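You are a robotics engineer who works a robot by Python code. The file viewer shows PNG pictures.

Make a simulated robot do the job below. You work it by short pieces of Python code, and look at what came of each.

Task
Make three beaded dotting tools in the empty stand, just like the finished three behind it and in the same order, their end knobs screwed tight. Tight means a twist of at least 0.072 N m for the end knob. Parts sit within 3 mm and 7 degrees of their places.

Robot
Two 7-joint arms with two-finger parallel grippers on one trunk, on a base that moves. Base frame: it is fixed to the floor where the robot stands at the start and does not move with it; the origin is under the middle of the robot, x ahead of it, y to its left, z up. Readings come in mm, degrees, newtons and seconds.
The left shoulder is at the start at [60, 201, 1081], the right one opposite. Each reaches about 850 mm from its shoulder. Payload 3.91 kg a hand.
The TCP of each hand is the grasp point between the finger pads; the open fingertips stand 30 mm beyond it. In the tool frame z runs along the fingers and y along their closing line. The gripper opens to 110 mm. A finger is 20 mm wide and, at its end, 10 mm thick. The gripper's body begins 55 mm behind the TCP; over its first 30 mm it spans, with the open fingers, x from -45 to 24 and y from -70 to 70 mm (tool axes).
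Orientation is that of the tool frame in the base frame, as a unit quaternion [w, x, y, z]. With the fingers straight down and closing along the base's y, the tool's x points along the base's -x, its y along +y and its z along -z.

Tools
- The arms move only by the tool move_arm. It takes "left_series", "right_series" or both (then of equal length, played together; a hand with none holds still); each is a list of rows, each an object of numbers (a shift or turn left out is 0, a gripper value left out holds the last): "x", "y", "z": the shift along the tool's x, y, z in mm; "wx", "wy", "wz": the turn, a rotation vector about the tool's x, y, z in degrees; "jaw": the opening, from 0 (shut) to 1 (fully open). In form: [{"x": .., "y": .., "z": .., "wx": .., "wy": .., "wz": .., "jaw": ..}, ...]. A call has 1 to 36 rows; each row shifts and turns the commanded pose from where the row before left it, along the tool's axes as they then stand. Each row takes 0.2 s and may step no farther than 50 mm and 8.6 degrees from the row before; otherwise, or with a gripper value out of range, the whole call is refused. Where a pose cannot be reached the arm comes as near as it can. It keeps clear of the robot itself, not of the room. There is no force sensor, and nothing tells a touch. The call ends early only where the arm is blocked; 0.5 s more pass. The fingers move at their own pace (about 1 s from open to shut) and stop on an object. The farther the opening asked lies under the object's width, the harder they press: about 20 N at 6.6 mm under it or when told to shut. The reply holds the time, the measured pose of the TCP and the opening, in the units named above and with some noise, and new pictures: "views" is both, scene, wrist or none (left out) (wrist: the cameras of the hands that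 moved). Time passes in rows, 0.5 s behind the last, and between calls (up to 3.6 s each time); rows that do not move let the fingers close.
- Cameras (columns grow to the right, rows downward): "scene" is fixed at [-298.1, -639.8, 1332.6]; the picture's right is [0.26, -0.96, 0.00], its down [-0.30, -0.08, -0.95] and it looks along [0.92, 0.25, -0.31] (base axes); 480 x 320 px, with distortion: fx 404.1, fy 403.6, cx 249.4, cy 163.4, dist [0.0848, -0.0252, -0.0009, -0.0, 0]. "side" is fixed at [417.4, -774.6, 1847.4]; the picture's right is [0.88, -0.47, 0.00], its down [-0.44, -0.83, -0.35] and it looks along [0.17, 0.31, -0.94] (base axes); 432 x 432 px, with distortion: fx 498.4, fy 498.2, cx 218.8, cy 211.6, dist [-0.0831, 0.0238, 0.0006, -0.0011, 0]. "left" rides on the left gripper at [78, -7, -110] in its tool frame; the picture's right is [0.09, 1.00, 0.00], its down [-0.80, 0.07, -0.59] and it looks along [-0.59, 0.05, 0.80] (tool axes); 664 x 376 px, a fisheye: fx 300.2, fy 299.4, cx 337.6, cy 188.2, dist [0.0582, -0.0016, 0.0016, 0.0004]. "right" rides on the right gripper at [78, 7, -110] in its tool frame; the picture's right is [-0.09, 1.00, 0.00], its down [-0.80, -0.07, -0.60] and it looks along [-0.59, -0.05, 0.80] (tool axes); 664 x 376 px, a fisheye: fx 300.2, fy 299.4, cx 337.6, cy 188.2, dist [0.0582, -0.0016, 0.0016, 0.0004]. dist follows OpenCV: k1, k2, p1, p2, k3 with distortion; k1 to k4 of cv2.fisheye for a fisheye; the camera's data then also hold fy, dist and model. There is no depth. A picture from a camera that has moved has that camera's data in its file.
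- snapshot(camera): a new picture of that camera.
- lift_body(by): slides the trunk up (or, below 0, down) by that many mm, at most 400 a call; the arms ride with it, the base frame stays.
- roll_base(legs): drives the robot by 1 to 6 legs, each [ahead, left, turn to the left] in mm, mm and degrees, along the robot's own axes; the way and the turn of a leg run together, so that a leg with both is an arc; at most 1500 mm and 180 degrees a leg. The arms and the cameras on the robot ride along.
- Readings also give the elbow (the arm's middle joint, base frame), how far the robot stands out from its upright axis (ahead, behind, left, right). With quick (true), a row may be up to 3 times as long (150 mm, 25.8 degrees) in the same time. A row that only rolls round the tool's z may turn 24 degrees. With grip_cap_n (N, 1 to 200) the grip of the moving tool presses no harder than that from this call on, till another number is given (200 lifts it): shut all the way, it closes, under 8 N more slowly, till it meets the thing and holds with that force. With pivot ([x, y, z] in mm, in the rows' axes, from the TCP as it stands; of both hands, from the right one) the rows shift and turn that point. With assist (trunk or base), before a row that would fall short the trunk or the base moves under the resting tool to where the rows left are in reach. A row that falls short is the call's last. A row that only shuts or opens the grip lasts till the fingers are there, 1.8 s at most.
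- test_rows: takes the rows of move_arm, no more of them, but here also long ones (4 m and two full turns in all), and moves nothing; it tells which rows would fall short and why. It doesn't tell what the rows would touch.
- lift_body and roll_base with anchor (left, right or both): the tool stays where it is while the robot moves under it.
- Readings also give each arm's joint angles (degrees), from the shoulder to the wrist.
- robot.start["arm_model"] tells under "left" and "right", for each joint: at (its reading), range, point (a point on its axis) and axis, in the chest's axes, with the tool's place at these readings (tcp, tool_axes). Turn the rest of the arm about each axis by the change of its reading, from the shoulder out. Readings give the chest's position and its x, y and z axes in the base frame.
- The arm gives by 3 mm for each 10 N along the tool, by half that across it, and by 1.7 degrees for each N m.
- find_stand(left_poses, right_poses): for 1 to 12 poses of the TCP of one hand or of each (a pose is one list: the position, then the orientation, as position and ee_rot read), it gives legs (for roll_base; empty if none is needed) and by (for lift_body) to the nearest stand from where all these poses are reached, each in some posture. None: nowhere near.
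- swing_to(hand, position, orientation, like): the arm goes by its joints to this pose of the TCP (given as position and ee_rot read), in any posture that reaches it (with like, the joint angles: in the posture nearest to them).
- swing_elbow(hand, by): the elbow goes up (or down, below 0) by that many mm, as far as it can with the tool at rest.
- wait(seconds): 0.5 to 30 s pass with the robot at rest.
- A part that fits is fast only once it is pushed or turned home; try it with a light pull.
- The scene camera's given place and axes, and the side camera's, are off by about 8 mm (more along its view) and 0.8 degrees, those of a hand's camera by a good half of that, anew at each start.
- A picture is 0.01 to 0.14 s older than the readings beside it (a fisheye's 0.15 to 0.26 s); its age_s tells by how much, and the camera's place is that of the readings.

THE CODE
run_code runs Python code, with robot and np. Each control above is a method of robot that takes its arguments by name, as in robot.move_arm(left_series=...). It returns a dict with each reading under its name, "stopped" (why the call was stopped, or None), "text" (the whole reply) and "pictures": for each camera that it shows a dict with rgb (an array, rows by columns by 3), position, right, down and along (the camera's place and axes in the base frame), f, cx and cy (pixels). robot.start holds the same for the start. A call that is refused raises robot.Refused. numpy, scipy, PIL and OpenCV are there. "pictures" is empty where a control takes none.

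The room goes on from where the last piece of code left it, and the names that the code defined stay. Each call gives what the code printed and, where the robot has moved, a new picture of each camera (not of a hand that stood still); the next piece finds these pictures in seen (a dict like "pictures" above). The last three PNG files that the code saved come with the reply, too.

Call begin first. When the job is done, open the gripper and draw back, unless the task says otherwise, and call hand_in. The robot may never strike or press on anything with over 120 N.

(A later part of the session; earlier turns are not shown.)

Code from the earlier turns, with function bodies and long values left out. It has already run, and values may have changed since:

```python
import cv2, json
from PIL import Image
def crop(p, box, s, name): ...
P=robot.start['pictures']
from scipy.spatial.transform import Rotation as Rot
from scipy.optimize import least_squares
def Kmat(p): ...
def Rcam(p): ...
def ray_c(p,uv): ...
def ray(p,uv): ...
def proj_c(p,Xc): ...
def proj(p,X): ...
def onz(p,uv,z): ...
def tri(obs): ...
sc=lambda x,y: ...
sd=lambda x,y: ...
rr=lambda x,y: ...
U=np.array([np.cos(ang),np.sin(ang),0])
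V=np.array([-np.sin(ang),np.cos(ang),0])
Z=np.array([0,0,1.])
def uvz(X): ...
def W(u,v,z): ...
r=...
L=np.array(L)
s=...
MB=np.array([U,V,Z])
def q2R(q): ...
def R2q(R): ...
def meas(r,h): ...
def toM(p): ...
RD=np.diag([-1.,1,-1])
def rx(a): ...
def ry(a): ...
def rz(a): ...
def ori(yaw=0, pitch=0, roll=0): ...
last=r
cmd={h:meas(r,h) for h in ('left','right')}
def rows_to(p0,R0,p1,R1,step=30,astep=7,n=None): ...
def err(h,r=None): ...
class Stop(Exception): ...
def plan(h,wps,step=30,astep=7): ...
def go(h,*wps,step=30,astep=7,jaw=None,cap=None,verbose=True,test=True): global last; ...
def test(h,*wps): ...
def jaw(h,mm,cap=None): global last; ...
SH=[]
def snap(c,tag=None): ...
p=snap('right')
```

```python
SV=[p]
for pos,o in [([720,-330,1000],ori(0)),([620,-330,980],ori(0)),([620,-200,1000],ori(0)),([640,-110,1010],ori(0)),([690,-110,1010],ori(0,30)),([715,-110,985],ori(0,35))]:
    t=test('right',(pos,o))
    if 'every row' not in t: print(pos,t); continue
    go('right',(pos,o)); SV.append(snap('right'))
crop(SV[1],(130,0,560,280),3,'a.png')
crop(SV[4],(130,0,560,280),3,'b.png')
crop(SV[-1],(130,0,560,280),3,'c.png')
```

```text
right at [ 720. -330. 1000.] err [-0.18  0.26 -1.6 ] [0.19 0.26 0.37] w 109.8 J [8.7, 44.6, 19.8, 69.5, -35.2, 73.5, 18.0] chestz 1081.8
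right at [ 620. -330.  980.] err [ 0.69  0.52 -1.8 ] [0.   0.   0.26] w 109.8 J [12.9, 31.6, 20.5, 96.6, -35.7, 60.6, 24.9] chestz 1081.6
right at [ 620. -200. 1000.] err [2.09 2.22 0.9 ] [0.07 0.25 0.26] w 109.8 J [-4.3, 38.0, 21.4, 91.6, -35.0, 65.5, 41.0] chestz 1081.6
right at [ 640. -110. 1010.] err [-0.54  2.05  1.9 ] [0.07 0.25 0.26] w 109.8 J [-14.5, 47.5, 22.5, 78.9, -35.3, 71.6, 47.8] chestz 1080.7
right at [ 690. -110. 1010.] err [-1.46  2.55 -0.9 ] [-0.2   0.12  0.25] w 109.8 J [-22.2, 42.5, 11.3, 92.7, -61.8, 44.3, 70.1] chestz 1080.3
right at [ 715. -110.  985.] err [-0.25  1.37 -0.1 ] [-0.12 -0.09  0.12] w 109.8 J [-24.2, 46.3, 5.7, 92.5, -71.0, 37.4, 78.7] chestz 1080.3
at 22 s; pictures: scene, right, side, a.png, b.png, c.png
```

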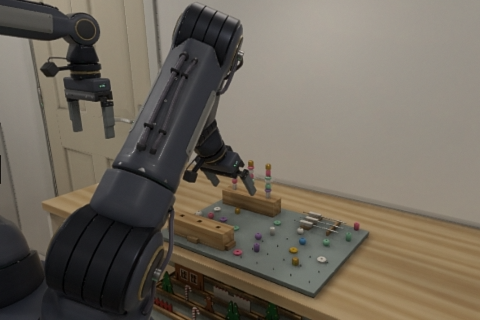

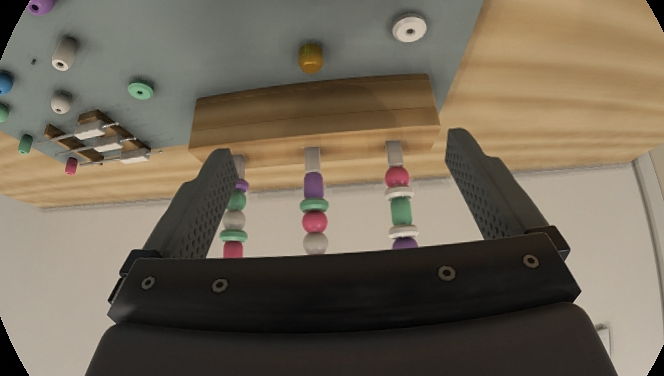

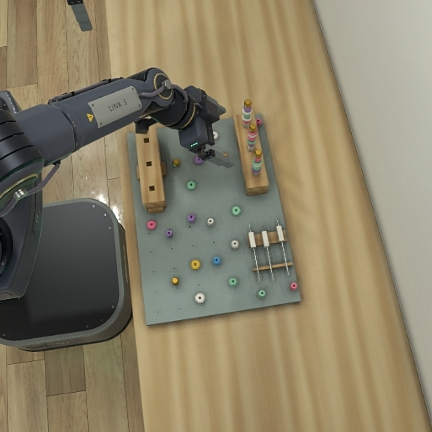

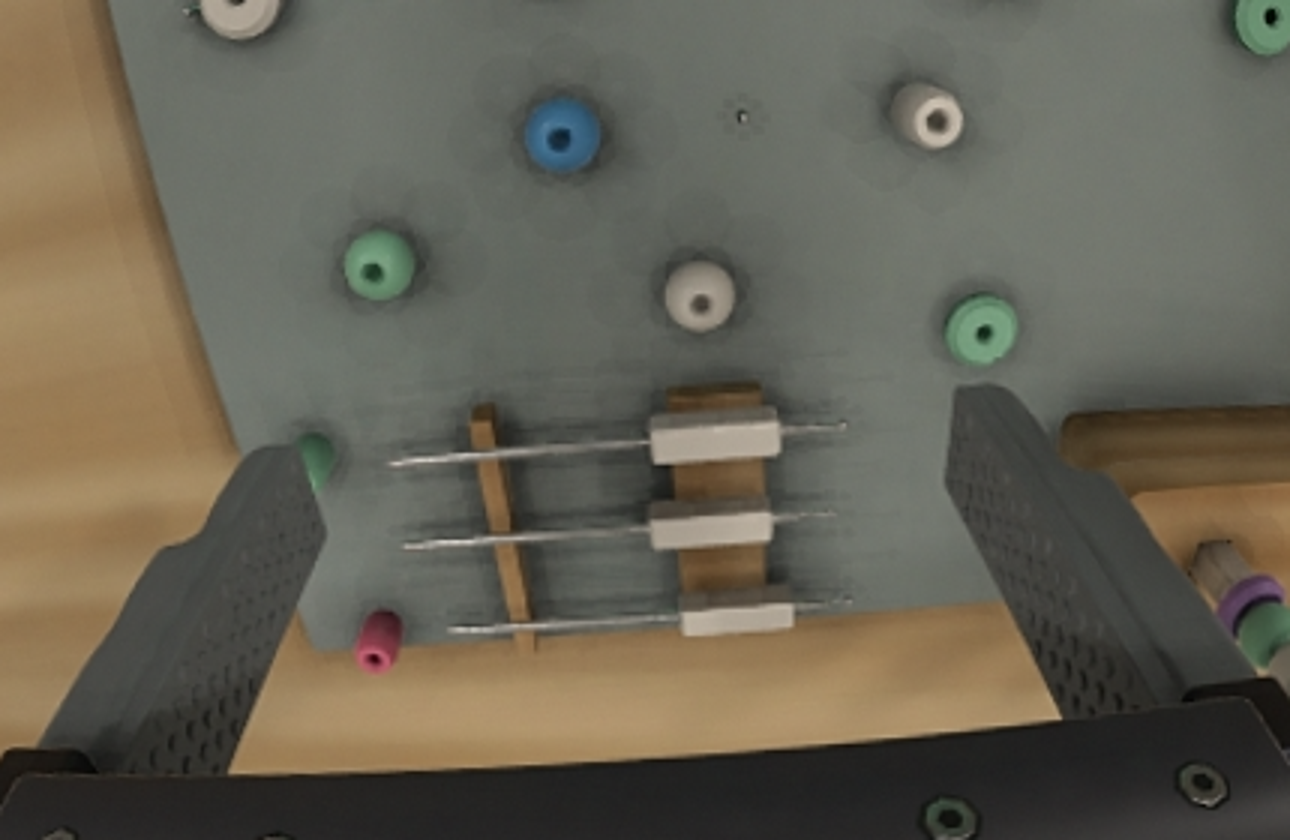

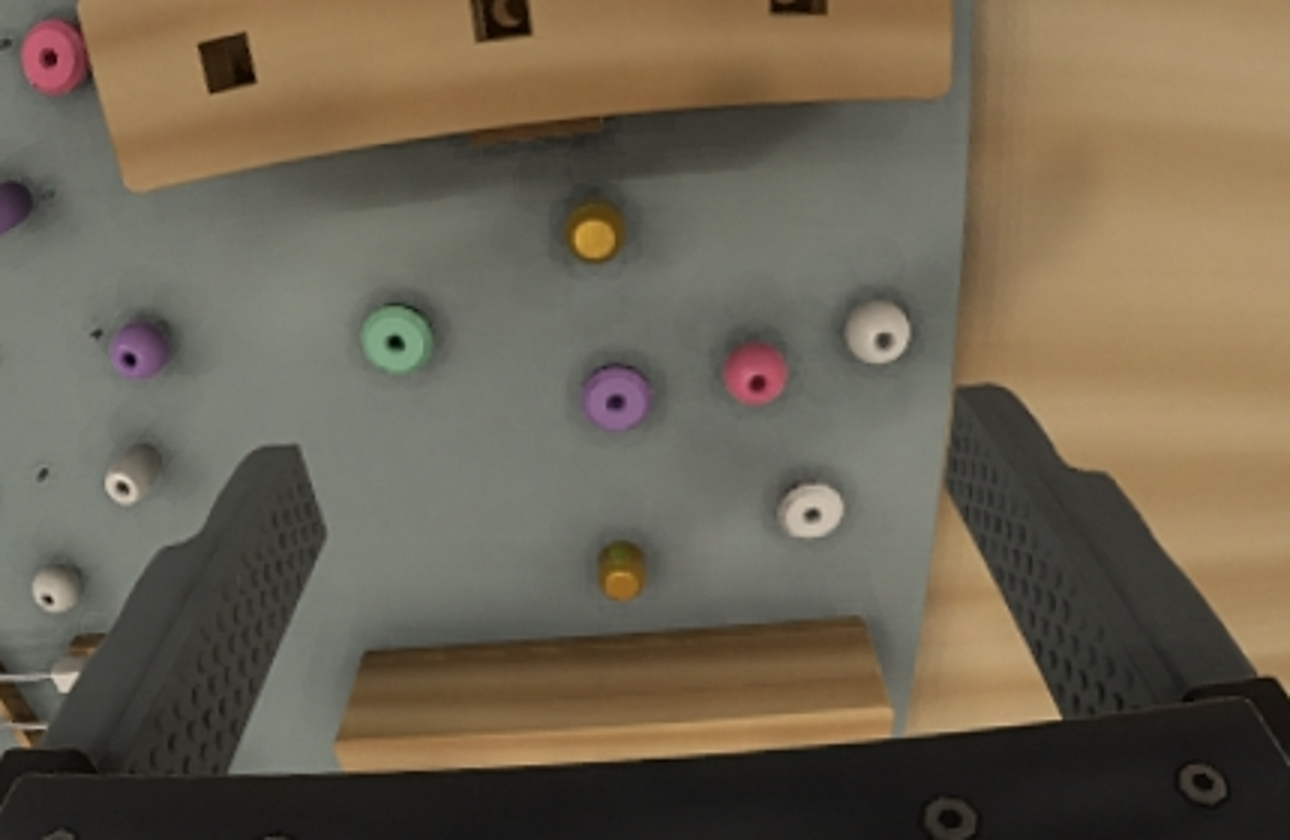

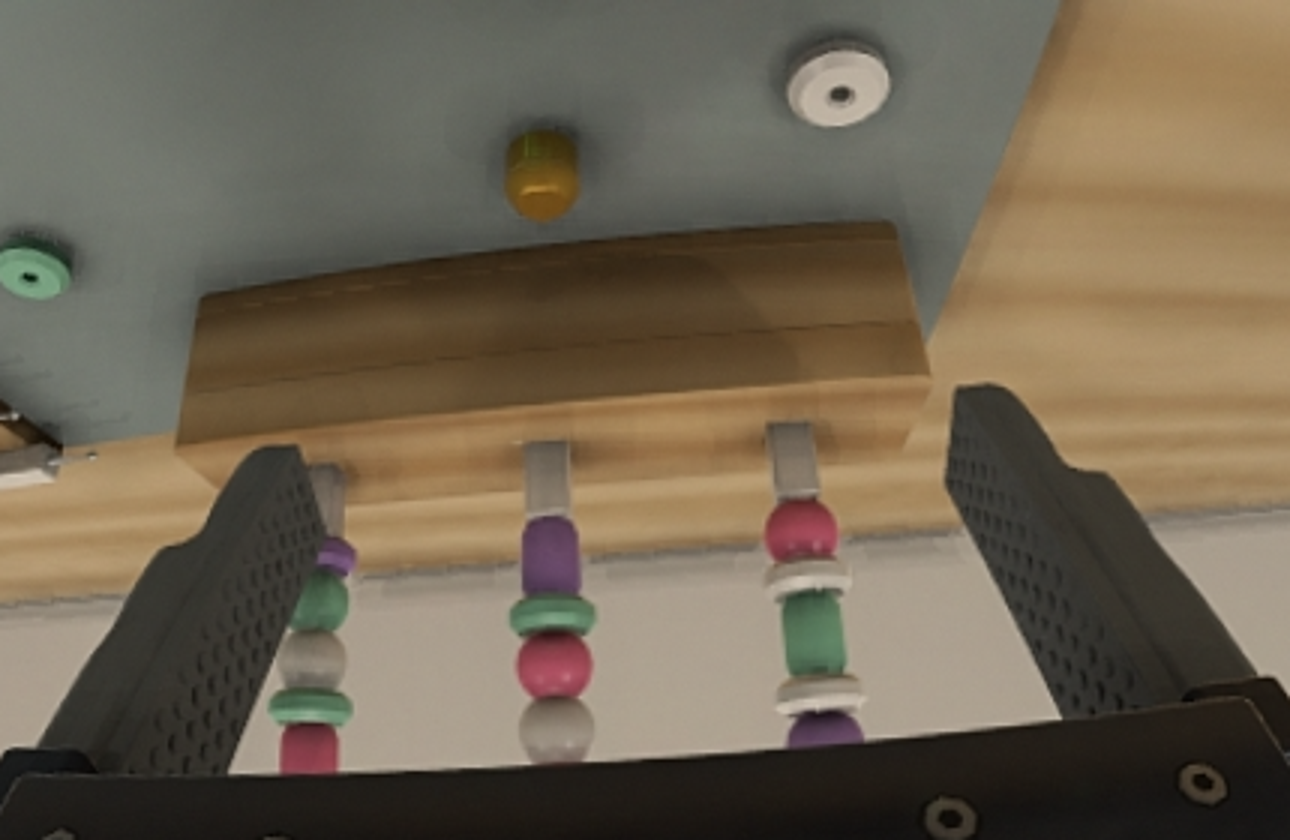

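```python
for pos,o in [([725,-115,1045],ori(0,35)),([735,-115,1030],ori(0,55)),([650,-115,1060],ori(0,20)),([600,-130,1020],ori(40,0)),([600,-130,1020],ori(-40,0)),([620,-280,1000],ori(-80,0)),([660,-300,1000],ori(60,0)),([560,-250,1000],ori(0,10)),([540,-110,1000],ori(0,0))]:
    t=test('right',(pos,o))
    if 'every row' not in t: print(pos,t); continue
    go('right',(pos,o)); SV.append(snap('right'))
def crop180(p,box,s,name):
    im=Image.fromarray(p['rgb']).crop(box); im=im.resize((int(im.width*s),int(im.height*s)),Image.BICUBIC).rotate(180); im.save(name)
crop180(SV[7],(200,60,470,270),4.5,'a.png')
crop180(SV[8],(200,40,470,270),4.5,'b.png')
crop(SV[-1],(130,0,560,280),3,'c.png')
```

```text
right at [ 725. -115. 1045.] err [0.57 3.11 0.7 ] [ 0.   -0.18  0.16] w 109.8 J [-22.5, 41.8, 10.2, 87.2, -62.3, 44.4, 66.7] chestz 1080.3
right at [ 735. -115. 1030.] err [0.02 3.72 0.7 ] [0.16 0.03 0.08] w 109.8 J [-32.6, 43.4, -4.3, 99.4, -105.1, 34.6, 113.7] chestz 1080.4
right at [ 650. -115. 1060.] err [-1.05 -0.5   1.2 ] [-0.07 -0.1   0.19] w 109.8 J [-22.3, 35.8, 14.7, 90.1, -44.3, 57.1, 56.1] chestz 1080.4
right at [ 600. -130. 1020.] err [-0.18  1.04  1.9 ] [ 0.07 -0.36  0.22] w 109.8 J [-11.4, 40.1, 25.5, 90.0, -35.6, 69.0, 10.8] chestz 1080.4
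right at [ 600. -130. 1020.] err [-0.33  0.24  1.2 ] [ 0.16 -0.38  0.11] w 109.8 J [-22.7, 38.2, 8.5, 89.9, -25.1, 64.6, 83.4] chestz 1081.0
right at [ 620. -280. 1000.] err [-0.34  1.11  1.1 ] [-0.16 -0.04  0.03] w 109.8 J [-11.8, 30.5, -3.0, 95.6, -21.8, 58.9, 101.6] chestz 1080.4
right at [ 660. -300. 1000.] err [-1.    2.74 -0.1 ] [-0.09 -0.07  0.2 ] w 109.8 J [9.9, 37.2, 24.7, 86.3, -37.4, 68.0, -32.1] chestz 1080.5
right at [ 560. -250. 1000.] err [-1.86  0.47  0.1 ] [0.09 0.01 0.08] w 109.8 J [-4.8, 21.0, 14.3, 114.9, -38.1, 47.7, 43.5] chestz 1080.6
right at [ 540. -110. 1000.] err [1.1  1.95 1.4 ] [0.11 0.02 0.02] w 109.8 J [-19.6, 36.9, 19.6, 100.7, -31.8, 61.0, 56.9] chestz 1080.2
at 41 s; pictures: scene, right, side, a.png, b.png, c.png
```

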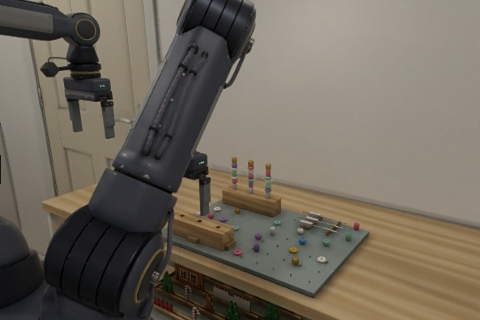

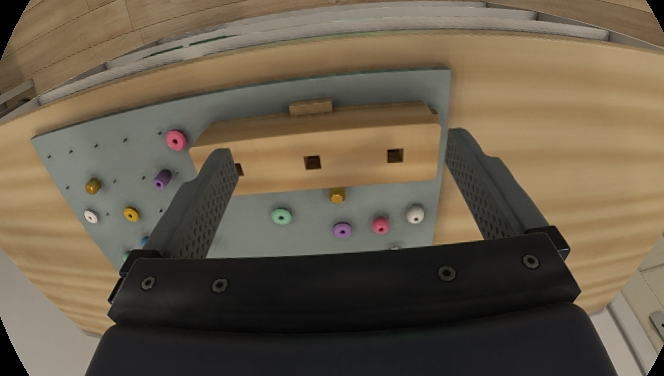

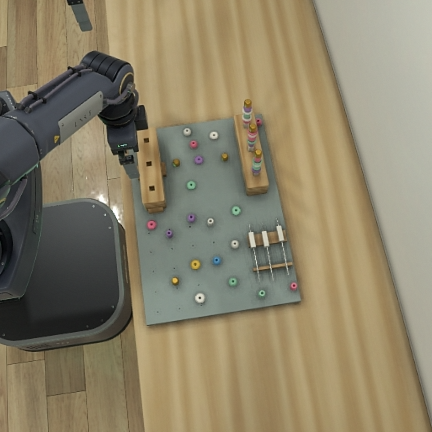

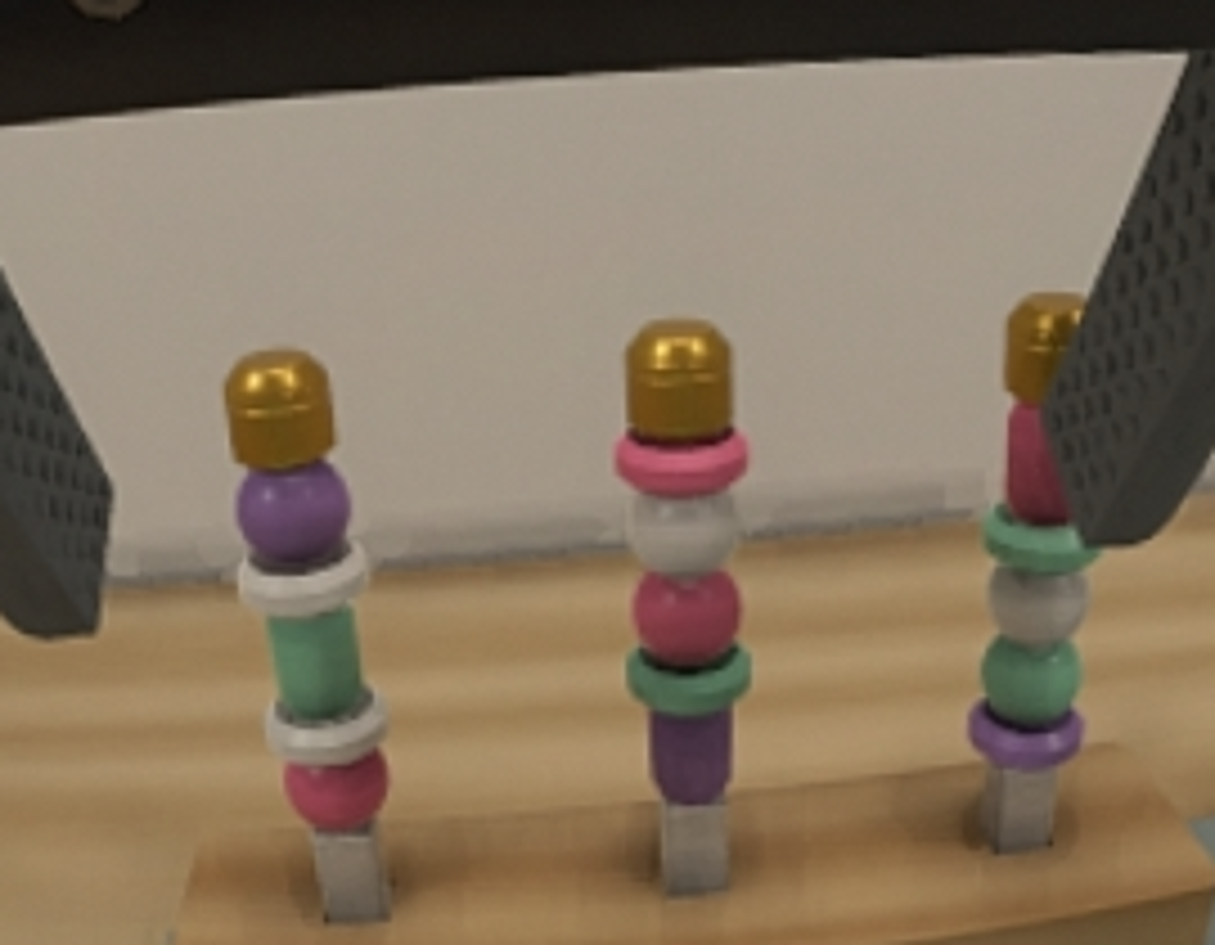

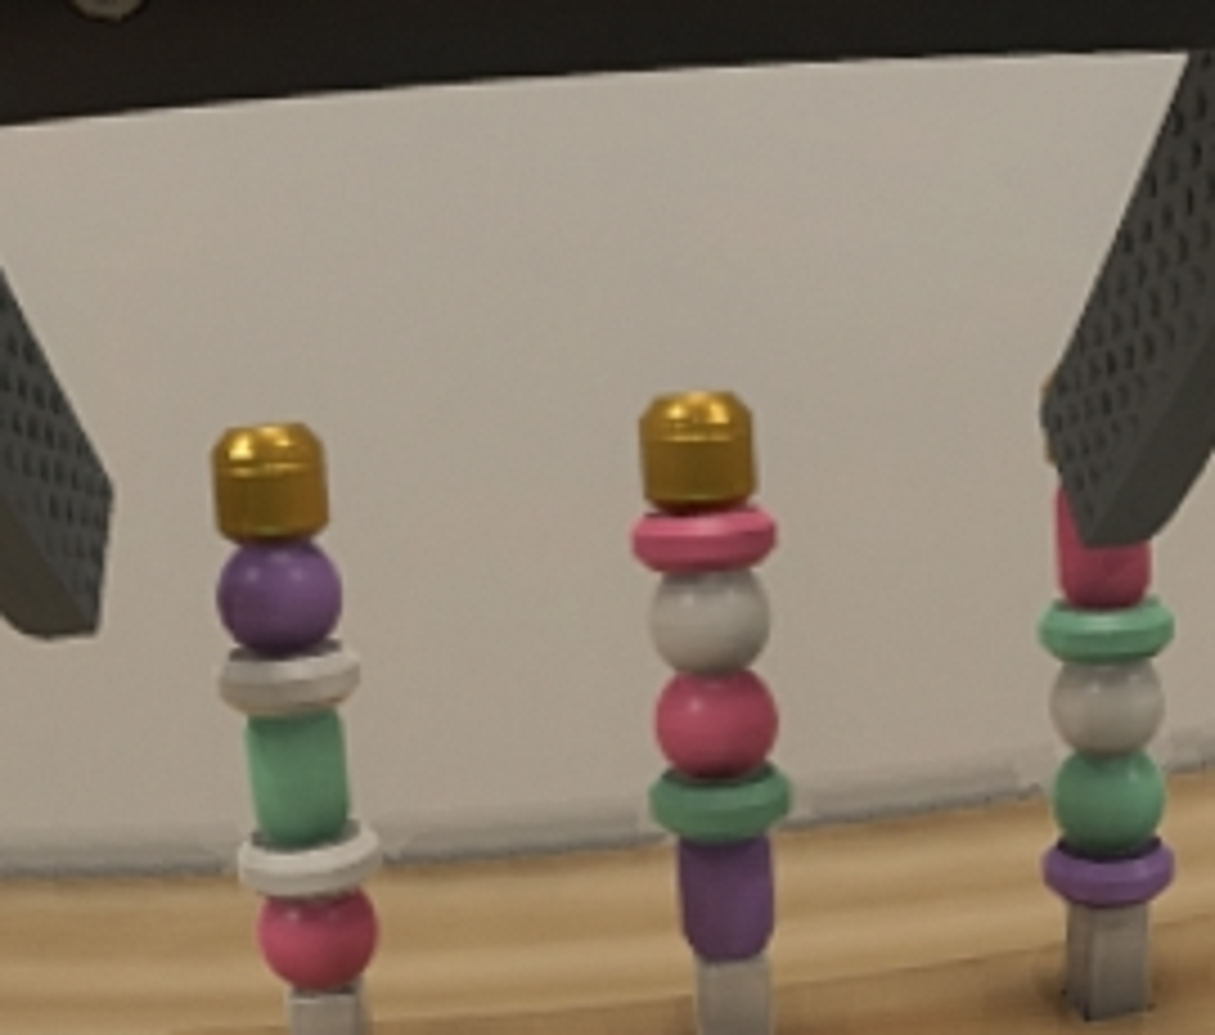

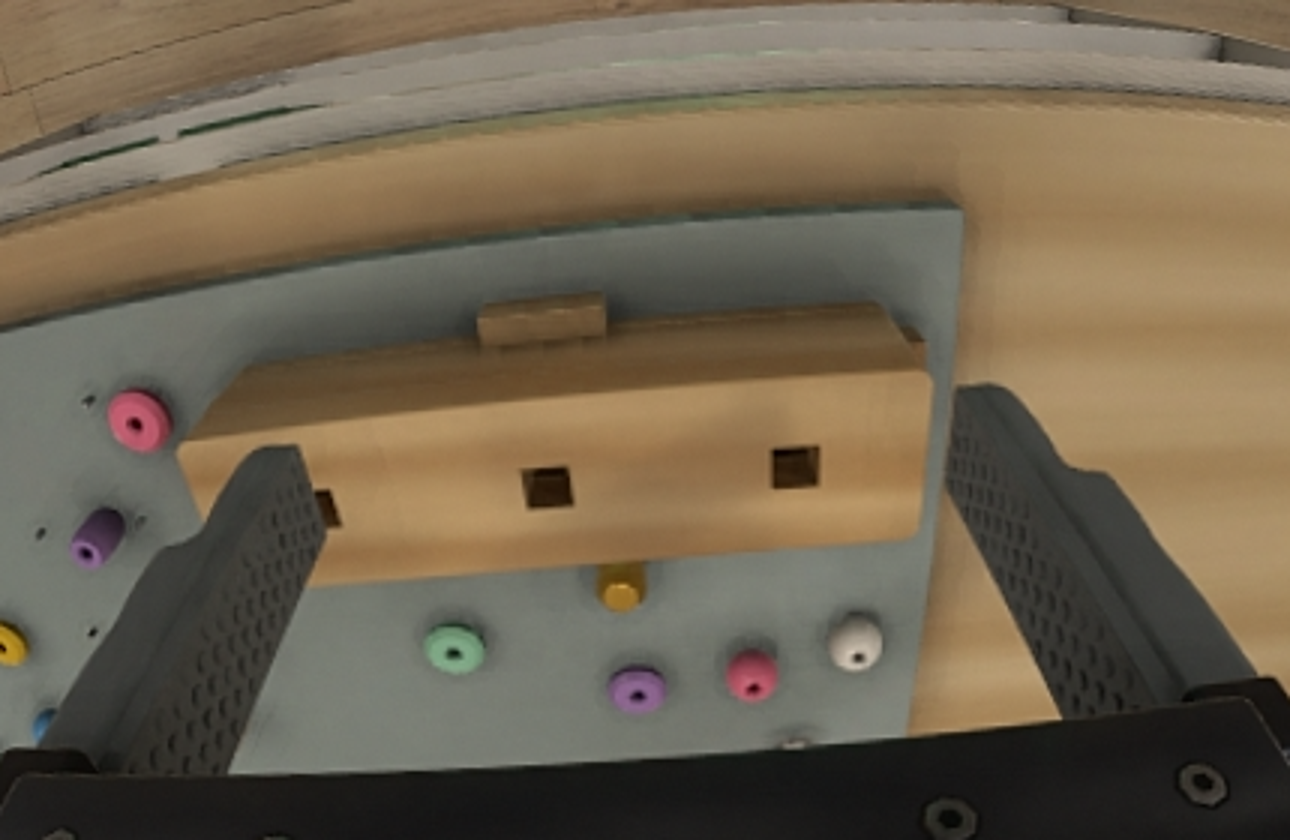

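```python
from scipy import ndimage as ndi
from scipy.spatial import ConvexHull
PS=toM(P['side'])
init={'wr1':(385,234,'r'),'wd1':(519,252,'d'),'pr1':(418,297,'r'),'ud':(443,375,'d'),'k1':(331,387,'k'),'k2':(573,360,'k'),'gd1':(406,500,'d'),'gd2':(629,628,'d'),
'ur':(407,665,'r'),'wb':(502,684,'b'),'pd':(207,698,'d'),'ub':(295,745,'b'),'wr2':(623,796,'r'),'br':(533,879,'r'),'yd':(427,897,'d'),'k3':(324,980,'k'),
'gr':(614,985,'r'),'wd2':(449,1065,'d'),'gb':(760,1043,'b'),'pb':(918,1005,'b'),'pr2':(742,184,'r')}
DIM={'r':[16,15],'d':[20,7],'b':[13,18],'k':[14,15]}
def profile(t):
    D,H=DIM[t];r=D/2;h=H/2
    if t=='r':
        zz=np.linspace(-h,h,15); return np.c_[np.sqrt(r*r-zz*zz),zz]
    if t=='d': return np.array([[r-2.2,-h],[r,-h+2],[r,h-2],[r-2.2,h]])
    if t=='b': return np.array([[r-1.5,-h],[r,-h+2.5],[r,h-2.5],[r-1.5,h]])
    if t=='k': return np.array([[r-.5,-h],[r,-h+.5],[r,h-3.5],[r-.8,h-1.5],[r-2.3,h]])
def body(t,R=np.eye(3)):
    pr=profile(t);a=np.linspace(0,2*np.pi,48,endpoint=False)
    return np.concatenate([np.c_[r*np.cos(a),r*np.sin(a),np.full(48,z)] for r,z in pr])@R.T
LM={k:onz(PS,sd(a,b),872+DIM[t][1]/2) for k,(a,b,t) in init.items()}
TY={k:v[2] for k,v in init.items()}
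def outline(p,X,t,n=48,R=np.eye(3)):
    uv=proj(p,X+body(t,R)); h=uv[ConvexHull(uv).vertices]; h=np.vstack([h,h[:1]])
    s=np.r_[0,np.cumsum(np.linalg.norm(np.diff(h,axis=0),axis=1))]; q=np.linspace(0,s[-1],n,endpoint=False)
    o=np.c_[np.interp(q,s,h[:,0]),np.interp(q,s,h[:,1])]
    tg=np.roll(o,-1,0)-np.roll(o,1,0); nr=np.c_[tg[:,1],-tg[:,0]]; nr/=np.linalg.norm(nr,axis=1)[:,None]
    if np.mean(np.sum(nr*(o-o.mean(0)),1))<0: nr=-nr
    return o,nr
def overlay(p,polys,box,s,name,pts=(),rot=False):
    im=np.array(Image.fromarray(p['rgb']).crop(box).resize((int((box[2]-box[0])*s),int((box[3]-box[1])*s)),Image.BICUBIC))
    f=lambda o:np.round(((np.array(o)-box[:2]+.5)*s-.5)*16).astype(np.int32)
    for o in polys: cv2.polylines(im,[f(o)],True,(255,0,0),1,cv2.LINE_AA,4)
    for o in pts: cv2.circle(im,tuple(int(a) for a in f(o)),32,(0,255,255),-1,cv2.LINE_AA,4)
    if rot: im=im[::-1,::-1]
    if name: Image.fromarray(im).save(name)
    return im
for k in LM: print(k,LM[k])
for i,n in ((0,'a.png'),(3,'b.png'),(10,'c.png')):
    overlay(SV[i],[outline(SV[i],LM[k],TY[k])[0] for k in LM],(0,0,664,376),2,n)
```

```text
wr1 [664.19 -28.94 879.5 ]
wd1 [721.93 -44.49 875.5 ]
pr1 [674.61 -62.46 879.5 ]
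ud [680.52 -99.92 875.5 ]
k1 [ 631.77 -100.49  879.5 ]
k2 [ 737.16 -103.04  879.5 ]
gd1 [ 657.08 -156.45  875.5 ]
gd2 [ 741.73 -228.07  875.5 ]
ur [ 647.98 -232.21  879.5 ]
wb [ 685.6  -246.78  881.  ]
pd [ 564.25 -232.97  875.5 ]
ub [ 598.32 -260.52  881.  ]
wr2 [ 727.39 -301.22  879.5 ]
br [ 686.24 -330.21  879.5 ]
yd [ 643.22 -330.27  875.5 ]
k3 [ 598.53 -358.9   879.5 ]
gr [ 711.6  -377.72  879.5 ]
wd2 [ 642.84 -398.89  875.5 ]
gb [ 764.45 -409.41  881.  ]
pb [ 828.76 -403.9   881.  ]
pr2 [825.35 -26.93 879.5 ]
at 41 s; pictures: a.png, b.png, c.png
```

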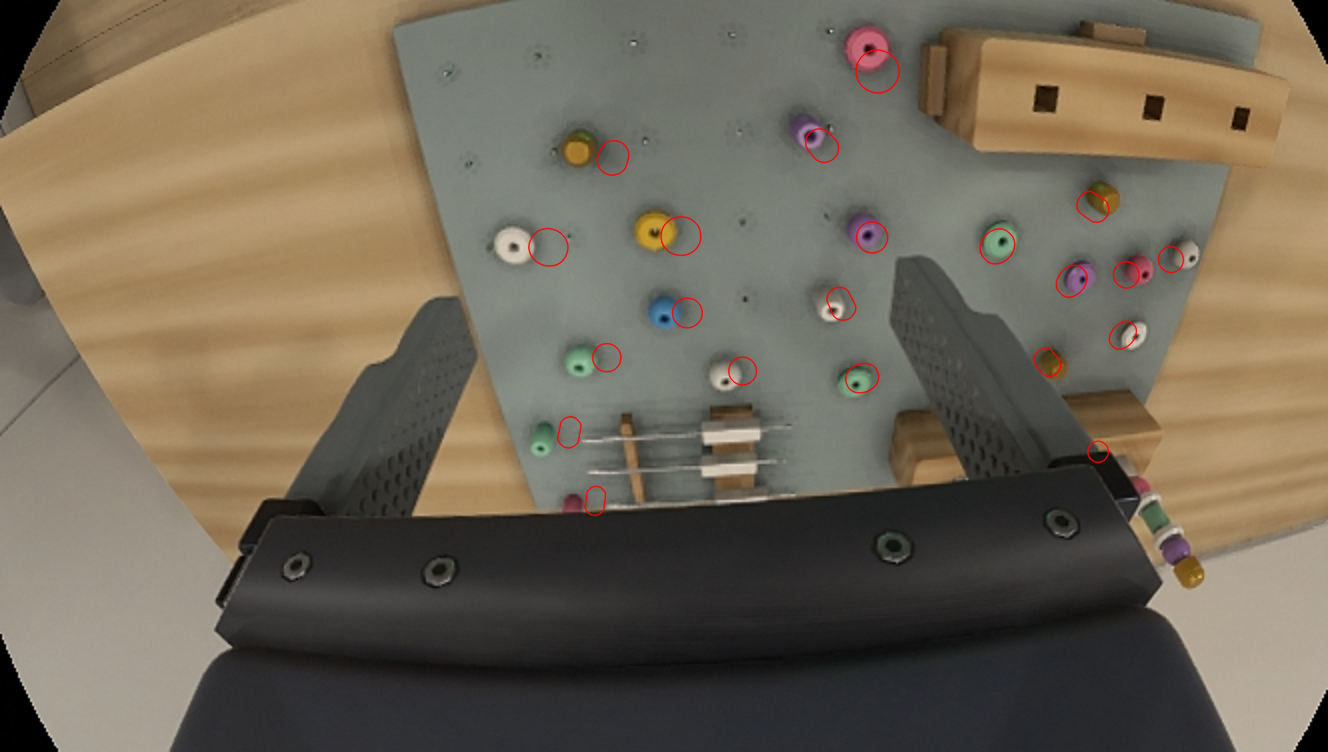

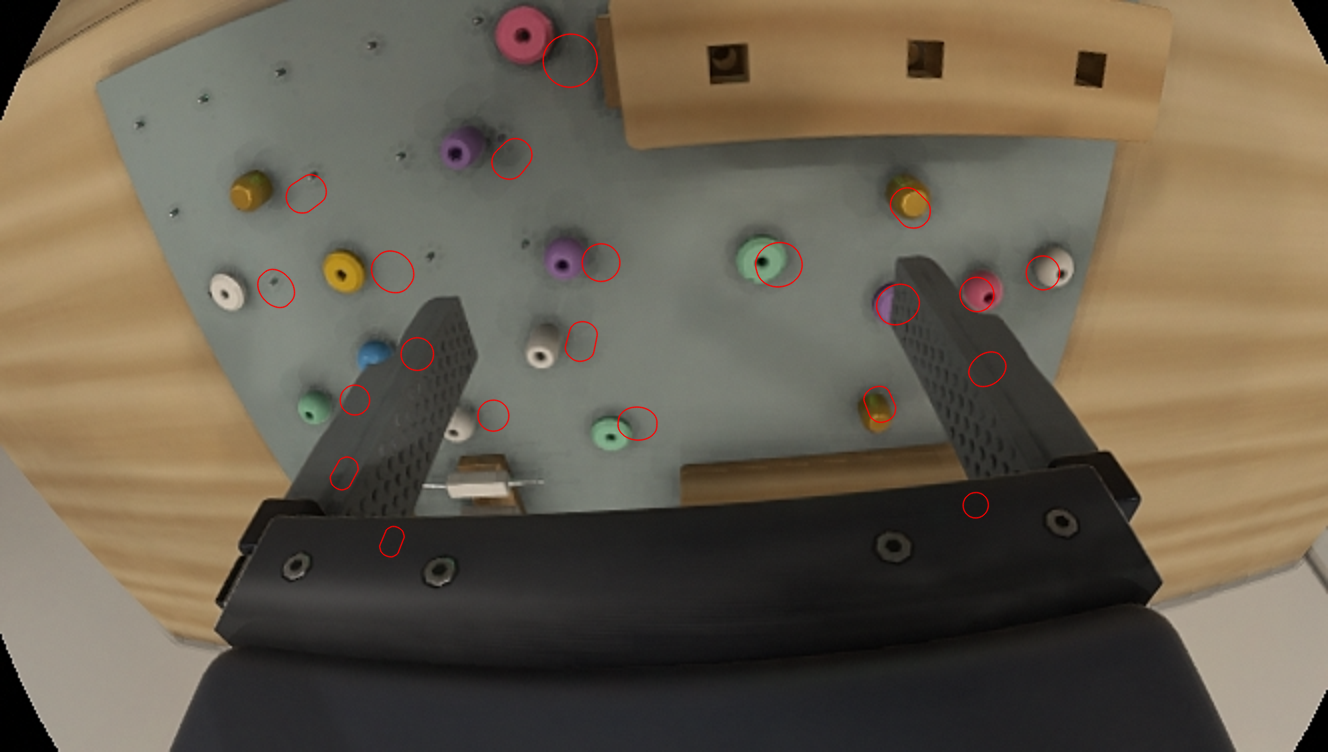

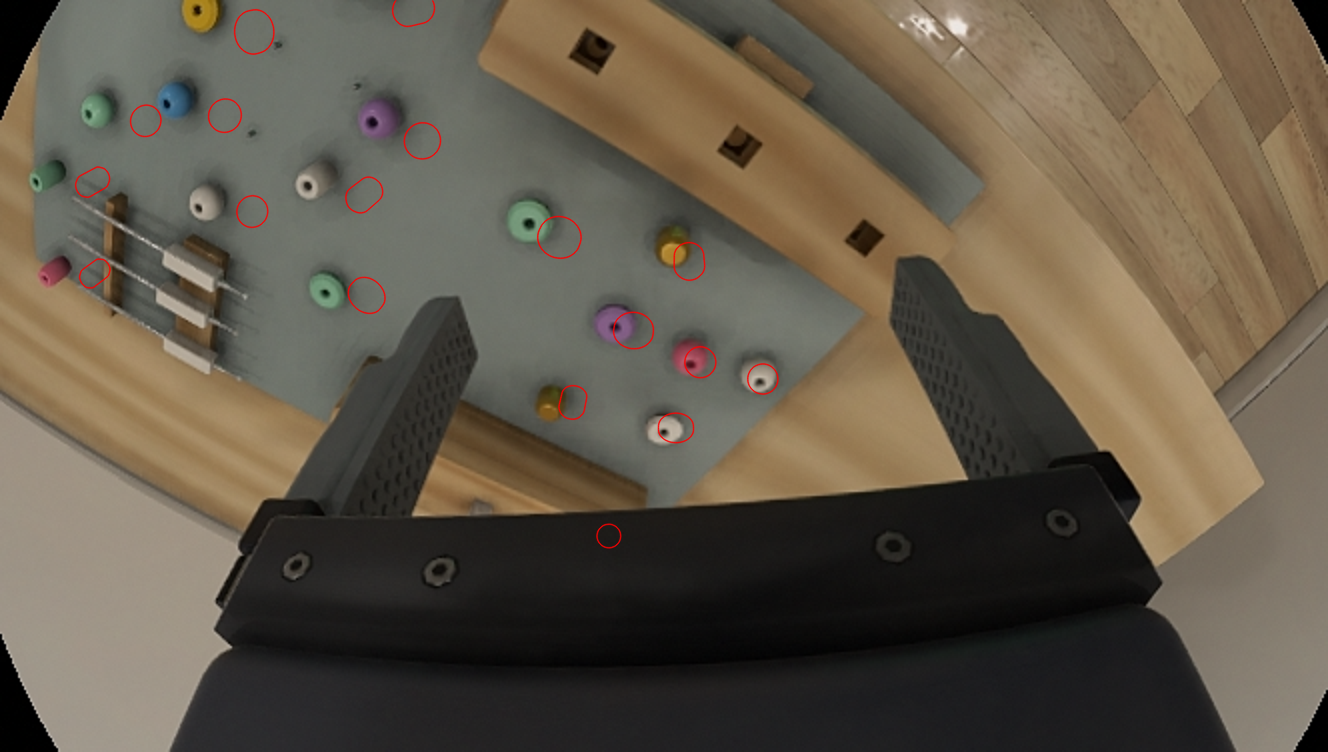

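```python
h2=lambda x,y:np.array([(x+.5)/2-.5,(y+.5)/2-.5])
lab={0:{'pd':(868,49),'ub':(808,132),'k3':(580,149),'wd2':(514,245),'yd':(656,231),'ur':(864,230),'gd1':(1000,240),'k1':(1103,198),'ud':(1080,277),'pr1':(1139,270),'wr1':(1185,254),'wd1':(1133,335),'k2':(1053,364),'wb':(828,304),'br':(665,312),'gr':(581,360),'wr2':(725,375),'gd2':(854,382),'gb':(542,440)},
3:{'pd':(524,35),'ub':(462,149),'k3':(251,190),'wd2':(227,292),'yd':(343,271),'ur':(564,259),'gd1':(761,260),'k1':(908,197),'pr1':(981,291),'wr1':(1053,267),'k2':(876,412),'wb':(543,346),'gr':(314,407),'gd2':(610,434)},
10:{'yd':(200,12),'br':(175,100),'gr':(97,111),'gb':(47,176),'pb':(54,271),'wr2':(206,202),'wb':(316,181),'ur':(379,118),'gd2':(327,290),'gd1':(529,221),'k1':(672,246),'ud':(614,324),'pr1':(690,357),'wr1':(758,375),'wd1':(664,429),'k2':(550,403)}}
OBS={i:{k:h2(*v) for k,v in d.items()} for i,d in lab.items()}
h3=lambda x,y:np.array([130+(x+.5)/3-.5,(y+.5)/3-.5])
OBS[1]={k:h3(*v) for k,v in {'br':(562,134),'gr':(380,264),'wr2':(700,296),'wb':(927,116),'gd2':(982,330),'pb':(379,641)}.items()}
for k in LM:
    o=[(SV[i],OBS[i][k]) for i in OBS if k in OBS[i]]
    if len(o)>1:
        X,e=tri(o);print(k,X,X-LM[k],np.abs(e).max());LM[k]=X
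```

```text
wr1 [647.44 -47.18 908.16] [-16.75 -18.24  28.66] 2.9
wd1 [703.19 -64.2  905.  ] [-18.73 -19.71  29.5 ] 1.0
pr1 [657.59 -79.03 908.02] [-17.02 -16.57  28.52] 2.9
ud [ 663.47 -117.93  905.81] [-17.05 -18.01  30.31] 1.7
k1 [ 617.27 -116.29  907.11] [-14.5  -15.8   27.61] 4.4
k2 [ 720.38 -117.41  905.29] [-16.78 -14.37  25.79] 3.4
gd1 [ 642.57 -170.17  902.31] [-14.51 -13.72  26.81] 3.9
gd2 [ 727.78 -239.75  900.22] [-13.94 -11.68  24.72] 2.9
ur [ 634.64 -244.    904.97] [-13.34 -11.79  25.47] 4.0
wb [ 673.07 -259.46  906.01] [-12.53 -12.67  25.01] 3.8
pd [ 551.58 -243.8   895.77] [-12.68 -10.83  20.27] 0.3
ub [ 586.69 -271.47  902.98] [-11.63 -10.95  21.98] 0.3
wr2 [ 713.67 -312.25  905.79] [-13.72 -11.03  26.29] 2.5
br [ 673.09 -340.34  906.13] [-13.15 -10.13  26.63] 3.1
yd [ 631.14 -340.52  901.37] [-12.08 -10.25  25.87] 4.2
k3 [ 587.05 -369.89  899.82] [-11.48 -10.99  20.32] 0.4
gr [ 699.52 -387.06  903.02] [-12.08  -9.34  23.52] 3.2
wd2 [ 631.23 -409.67  896.8 ] [-11.61 -10.78  21.3 ] 0.3
gb [ 751.32 -419.09  906.27] [-13.13  -9.68  25.27] 2.3
pb [ 812.23 -411.37  909.41] [-16.54  -7.47  28.41] 0.8
at 41 s; pictures: none, as the robot has not moved
```

```python
# gripper mask (open fingers) for right camera
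def polymask(polys):
    m=np.zeros((376,664),np.uint8)
    for q in polys: cv2.fillPoly(m,[np.round(np.array(q)/2).astype(np.int32)],1)
    return m
GM={'right':polymask([[(460,295),(480,356),(412,516),(700,508),(968,478),(888,322),(894,256),(930,255),(972,312),(1000,312),(1100,450),(1145,495),(1165,585),(1328,752),(0,752),(215,600),(255,500),(290,495),(365,366),(395,355),(428,298)]])}
def lab_img(p):
    if '_lab' not in p: 
        im=cv2.cvtColor(p['rgb'].astype(np.float32)/255,cv2.COLOR_RGB2Lab); p['_lab']=im
    return p['_lab']
def samp(im,xy):
    return cv2.remap(im,xy[...,0].astype(np.float32),xy[...,1].astype(np.float32),cv2.INTER_CUBIC,borderMode=cv2.BORDER_REPLICATE)
def edgefit(p,X,t,rng=4,R=np.eye(3),mask=None,white=False):
    o,nr=outline(p,X,t,R=R); im=lab_img(p); c=proj(p,X)
    if o[:,0].min()<4 or o[:,1].min()<2 or o[:,0].max()>659 or o[:,1].max()>373: return None
    if mask is not None and cv2.dilate(mask,np.ones((5,5)))[o[:,1].astype(int),o[:,0].astype(int)].any(): return None
    off=np.zeros(2);gr=0
    # feature: projection of colour on (inside - outside)
    for it in range(4):
        rg=rng if it<2 else 2
        s=np.arange(-rg-1,rg+1.01,.25)
        pts=(o+off+nr*gr)[:,None,:]+s[None,:,None]*nr[:,None,:]
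        v=samp(im,pts)
        if white: f=v[...,0]
        else:
            ins=np.median(samp(im,((o-c)*.65+c+off)[None]).reshape(-1,3),0); out=np.median(samp(im,(o+off+nr*4)[None]).reshape(-1,3),0)
            d=(ins-out)[1:]; d/=np.linalg.norm(d)+1e-6; f=v[...,1:]@d
        g=-ndi.gaussian_filter1d(f,2.5,axis=1,order=1,mode='nearest')[:,4:-4]*4; ss=s[4:-4]
        j=g.argmax(1); w=g[np.arange(len(g)),j]; 
        jj=np.clip(j,1,len(ss)-2); a,b,cc=[g[np.arange(len(g)),jj+k] for k in (-1,0,1)]
        dd=ss[jj]+.25*np.clip(.5*(a-cc)/np.minimum(a-2*b+cc,-1e-6),-1,1)
        A=np.c_[nr,np.ones(len(nr))]; ww=np.clip(w/np.median(np.abs(w)),0,1.); x=np.zeros(3)
        for k in range(6):
            rs=dd-A@x; w2=ww/(1+(rs/(.5 if k>1 else 2))**2); x=np.linalg.lstsq(A*np.sqrt(w2)[:,None],dd*np.sqrt(w2),rcond=None)[0]
        off+=x[:2];gr+=x[2]
    return dict(uv=c+off,off=off,grow=gr,rms=float(np.median(np.abs(dd-A@x))),con=float(np.median(w)),rad=np.mean(np.linalg.norm(o-c,axis=1)))
def nomT(p):
    pos,R=p['meas']; return R.T@(p['position']-pos), R.T@Rcam(p)
HE={}
HE['right']=[np.array([78,7,-110.]),Rot.from_matrix(np.array([nomT(p)[1] for p in SV])).mean().as_matrix()]
NOM={'right':[HE['right'][0].copy(),HE['right'][1].copy()]}
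print(np.array([nomT(p)[0] for p in SV])); print(HE['right'][1].T)
def withpose(p,pos,R,he=None):
    he=he or HE[p['cam']]; q=dict(p); Rc=R@he[1]
    q['position']=pos+R@he[0]; q['right'],q['down'],q['along']=Rc.T; q['tool']=(pos,R); return q
def ba(ids,OBS,prior='cmd',sp=1.,sa=.2,cam='right',fixLM=False):
    keys=[k for k in LM if sum(k in OBS[i] for i in ids)>=2] if not fixLM else []
    n=len(ids)
    def unpack(x):
        he=[NOM[cam][0]+x[:3],NOM[cam][1]@Rot.from_rotvec(np.radians(x[3:6])).as_matrix()]
        L=dict(LM); L.update({k:x[6+6*n+3*j:9+6*n+3*j] for j,k in enumerate(keys)})
        cs={}
        for j,i in enumerate(ids):
            pos,R=SH[i][prior]; d=x[6+6*j:12+6*j]
            cs[i]=withpose(SH[i],pos+d[:3],Rot.from_rotvec(np.radians(d[3:])).as_matrix()@R,he)
        return he,L,cs
    def f(x):
        he,L,cs=unpack(x);r=[]
        for i in ids:
            ks=[k for k in OBS[i] if k in keys or fixLM]
            if ks: e=((proj(cs[i],np.array([L[k] for k in ks]))-np.array([OBS[i][k] for k in ks]))/.25).ravel(); r.append(np.sign(e)*np.sqrt(2*4*(np.sqrt(1+e*e/4)-1)))
        d=x[6:6+6*n].reshape(n,6)
        r+= [(d[:,:3]/sp).ravel(),(d[:,3:]/sa).ravel(),x[:3]/4,x[3:6]/.5]
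        return np.concatenate(r)
    x0=np.r_[np.zeros(6+6*n),np.concatenate([LM[k] for k in keys]) if keys else []]
    s=least_squares(f,x0,method='lm'); he,L,cs=unpack(s.x)
    return he,L,cs,s
OB={SV[i]['id']:OBS[i] for i in OBS}
he,L,cs,s=ba(list(OB),OB); print(s.x[:6],s.cost); print(s.x[6:30].reshape(-1,6))
for k in L: print(k,L[k])
```

```text
[[  78.06    4.77 -109.91]
 [  77.79    6.03 -111.12]
 [  78.79    6.79 -110.6 ]
 [  80.37    6.76 -108.95]
 [  78.57    6.76 -110.96]
 [  77.08    6.86 -108.44]
 [  78.87    6.66 -110.18]
 [  77.52    6.76 -110.8 ]
 [  78.52    6.39 -110.08]
 [  78.74    8.38 -109.76]
 [  78.82    5.51 -110.66]
 [  79.28    8.17 -109.81]
 [  78.29    5.44 -109.22]
 [  78.75    6.51 -111.86]
 [  77.37    8.15 -110.39]
 [  79.3     7.89 -110.26]]
[[-0.09  1.   -0.  ]
 [-0.8  -0.07 -0.59]
 [-0.59 -0.05  0.8 ]]
[-4.8   2.83  0.04 -0.5  -0.23 -0.41] 42.25634545917005
[[ 1.02  0.71  0.38  0.01 -0.08  0.16]
 [-0.01 -0.12 -0.93  0.08  0.03  0.27]
 [-0.4   0.32  1.08 -0.02 -0.09 -0.42]
 [-0.61 -0.91 -0.53 -0.11  0.05  0.  ]]
wr1 [656.97 -39.49 900.13]
wd1 [714.6  -55.26 896.94]
pr1 [666.74 -73.2  901.59]
ud [ 673.2  -110.78  898.11]
k1 [ 625.   -111.66  901.23]
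k2 [ 729.61 -113.57  901.56]
gd1 [ 650.1  -167.27  898.57]
gd2 [ 735.03 -238.23  899.33]
ur [ 641.34 -242.18  902.91]
wb [ 679.72 -257.95  904.83]
pd [ 558.36 -243.46  899.24]
ub [ 593.09 -270.63  906.47]
wr2 [ 721.46 -310.92  903.07]
br [ 680.09 -339.4   903.16]
yd [ 637.49 -339.7   900.22]
k3 [ 593.97 -368.63  902.54]
gr [ 705.76 -386.2   903.8 ]
wd2 [ 638.35 -408.65  899.62]
gb [ 759.29 -419.53  905.27]
pb [ 822.3  -414.03  905.47]
pr2 [825.35 -26.93 879.5 ]
at 41 s; pictures: none, as the robot has not moved
```

```python
LM.update(L); HE['right']=he; LM['pr2']=LM['pr2']+[-7,-10,22]
def cam0(p,prior='cmd'): return withpose(p,*p[prior])
def boxhit(o,X,lo,hi):
    d=X-o; d=np.where(np.abs(d)<1e-9,1e-9,d); t0=(np.array(lo)-o)/d; t1=(np.array(hi)-o)/d
    a=np.minimum(t0,t1).max(); b=np.maximum(t0,t1).min(); return a<b and a<1 and b>0
BOX=[([545,-215,890],[595,-30,940]),([760,-215,890],[810,-30,1035])]
def visible(p,X,rad=10):
    for lo,hi in BOX:
        if boxhit(p['position'],X,np.array(lo)-rad*.7,np.array(hi)+rad*.7): return False
    return (X-p['position'])@p['along']>20
def detect(p,rng=4,keys=None,mask='auto'):
    out={}
    if isinstance(mask,str): mask=GM.get(p['cam'])
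    for k in (keys or LM):
        if not visible(p,LM[k]): continue
        e=edgefit(p,LM[k],TY[k],rng,mask=mask,white=k[0]=='w')
        if e and e['rms']<.35 and abs(e['grow'])<1.6 and e['con']>2: out[k]=e
    return out
CS={p['id']:cam0(p) for p in SV}
for it in range(2):
    DET={i:detect(CS[i],5 if it==0 else 3) for i in CS}
    OB={i:{k:e['uv'] for k,e in d.items()} for i,d in DET.items()}
    ids=[i for i in OB if len(OB[i])>=4]
    he,L,cs,s=ba(ids,OB); LM.update(L); HE['right']=he; CS.update(cs)
    print([len(OB[i]) for i in OB],s.x[:6],s.cost)
    for t in DIM:
        g=[e['grow']/e['rad'] for d in DET.values() for k,e in d.items() if TY[k]==t and k[0]!='w']; gw=[e['grow']/e['rad'] for d in DET.values() for k,e in d.items() if TY[k]==t and k[0]=='w']
        print(t,np.median(g),np.median(gw) if gw else '')
for i in ids:
    e=np.array([proj(CS[i],LM[k])-OB[i][k] for k in OB[i]]); 
    print(i,len(e),'rms %.2f'%np.sqrt((e**2).mean()),'true-cmd',CS[i]['tool'][0]-SH[i]['cmd'][0],np.degrees(Rot.from_matrix(CS[i]['tool'][1]@SH[i]['cmd'][1].T).as_rotvec()),'meas-cmd',SH[i]['meas'][0]-SH[i]['cmd'][0],'cam-cmd',SH[i]['position']-Rcam(SH[i])@NOM['right'][1].T@NOM['right'][0]-SH[i]['cmd'][0])
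for k in L: print(k,L[k])
```

```text
[15, 10, 15, 12, 15, 3, 1, 0, 0, 15, 13, 6, 9, 11, 7, 8] [-2.1  -0.06  2.86 -0.52 -0.16  0.19] 90.12965479028033
r 0.009640906636105907 0.02416659619546678
d -0.06210550721935221 -0.12267276057791417
b -0.022265822815936427 5.164904201366942e-05
k -0.036280487301923944 
[15, 10, 15, 12, 15, 6, 3, 0, 1, 15, 13, 9, 9, 11, 6, 8] [-2.09 -0.09  3.84 -0.54 -0.14  0.25] 93.91029191604827
r -0.004496547898420318 0.0005799771796784602
d -0.07621554754393764 -0.14530797603863324
b -0.030065629234870862 -0.01730607134099903
k -0.05524948625403977 
0 15 rms 0.09 true-cmd [ 1.55  0.69 -1.19] [0.02 0.02 0.25] meas-cmd [ 1.36  2.02 -1.1 ] cam-cmd [ 1.43  0.07 -1.12]
1 10 rms 0.10 true-cmd [-2.28 -1.69 -0.56] [0.14 0.37 0.24] meas-cmd [-0.18  0.26 -1.6 ] cam-cmd [ 0.2  -0.72 -0.37]
2 15 rms 0.14 true-cmd [ 2.72  0.13 -1.11] [-0.12 -0.09  0.27] meas-cmd [ 0.69  0.52 -1.8 ] cam-cmd [-0.11  0.52 -1.21]
3 12 rms 0.08 true-cmd [ 0.93 -2.2  -0.13] [-0.05  0.15  0.24] meas-cmd [2.09 2.22 0.9 ] cam-cmd [-0.19  1.89 -0.07]
4 15 rms 0.08 true-cmd [-0.99 -1.53  0.59] [-0.13  0.16  0.19] meas-cmd [-0.54  2.05  1.9 ] cam-cmd [-0.82  1.61  3.07]
5 6 rms 0.07 true-cmd [ 0.47  1.81 -0.74] [-0.04  0.    0.23] meas-cmd [-1.46  2.55 -0.9 ] cam-cmd [ 0.06  2.27 -1.89]
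9 15 rms 0.09 true-cmd [0.75 0.46 0.49] [ 0.07 -0.44  0.08] meas-cmd [-1.05 -0.5   1.2 ] cam-cmd [-1.9   0.8   0.38]
10 13 rms 0.06 true-cmd [-0.61 -1.    1.8 ] [-0.09 -0.16 -0.38] meas-cmd [-0.18  1.04  1.9 ] cam-cmd [ 0.   -0.43  2.55]
11 9 rms 0.06 true-cmd [-0.23  0.48 -0.57] [-0.05  0.01  0.48] meas-cmd [-0.33  0.24  1.2 ] cam-cmd [-0.81  1.9   0.92]
12 9 rms 0.11 true-cmd [-0.32  0.21  0.43] [-0.11 -0.17 -0.04] meas-cmd [-0.34  1.11  1.1 ] cam-cmd [-1.72  1.16  0.3 ]
13 11 rms 0.11 true-cmd [-0.67  0.93  0.35] [ 0.09 -0.03 -1.63] meas-cmd [-1.    2.74 -0.1 ] cam-cmd [-0.76  1.97  1.91]
14 6 rms 0.05 true-cmd [-1.21  0.42  0.1 ] [ 0.01 -0.02  0.17] meas-cmd [-1.86  0.47  0.1 ] cam-cmd [-1.37  1.42  0.54]
15 8 rms 0.13 true-cmd [-0.11  1.3   0.55] [-0.02  0.07 -0.1 ] meas-cmd [1.1  1.95 1.4 ] cam-cmd [-0.45  2.85  1.48]
wr1 [653.43 -47.78 903.93]
wd1 [709.84 -63.33 900.43]
pr1 [663.67 -79.84 902.87]
ud [ 669.79 -116.67  899.47]
k1 [ 622.32 -117.26  903.21]
k2 [ 725.06 -120.22  903.72]
gd1 [ 646.47 -172.1   899.5 ]
gd2 [ 729.26 -242.15  899.97]
ur [ 637.84 -245.61  902.69]
wb [ 674.41 -261.15  904.78]
pd [ 556.   -246.34  899.19]
ub [ 589.77 -273.61  904.76]
wr2 [ 715.2  -313.63  903.91]
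br [ 674.93 -341.26  902.94]
yd [ 632.92 -341.54  899.57]
k3 [ 589.88 -369.33  903.57]
gr [ 699.78 -387.56  903.32]
wd2 [ 632.74 -408.15  900.68]
gb [ 750.22 -418.99  905.79]
pb [ 812.48 -414.09  905.81]
pr2 [818.35 -36.93 901.5 ]
at 41 s; pictures: none, as the robot has not moved
```

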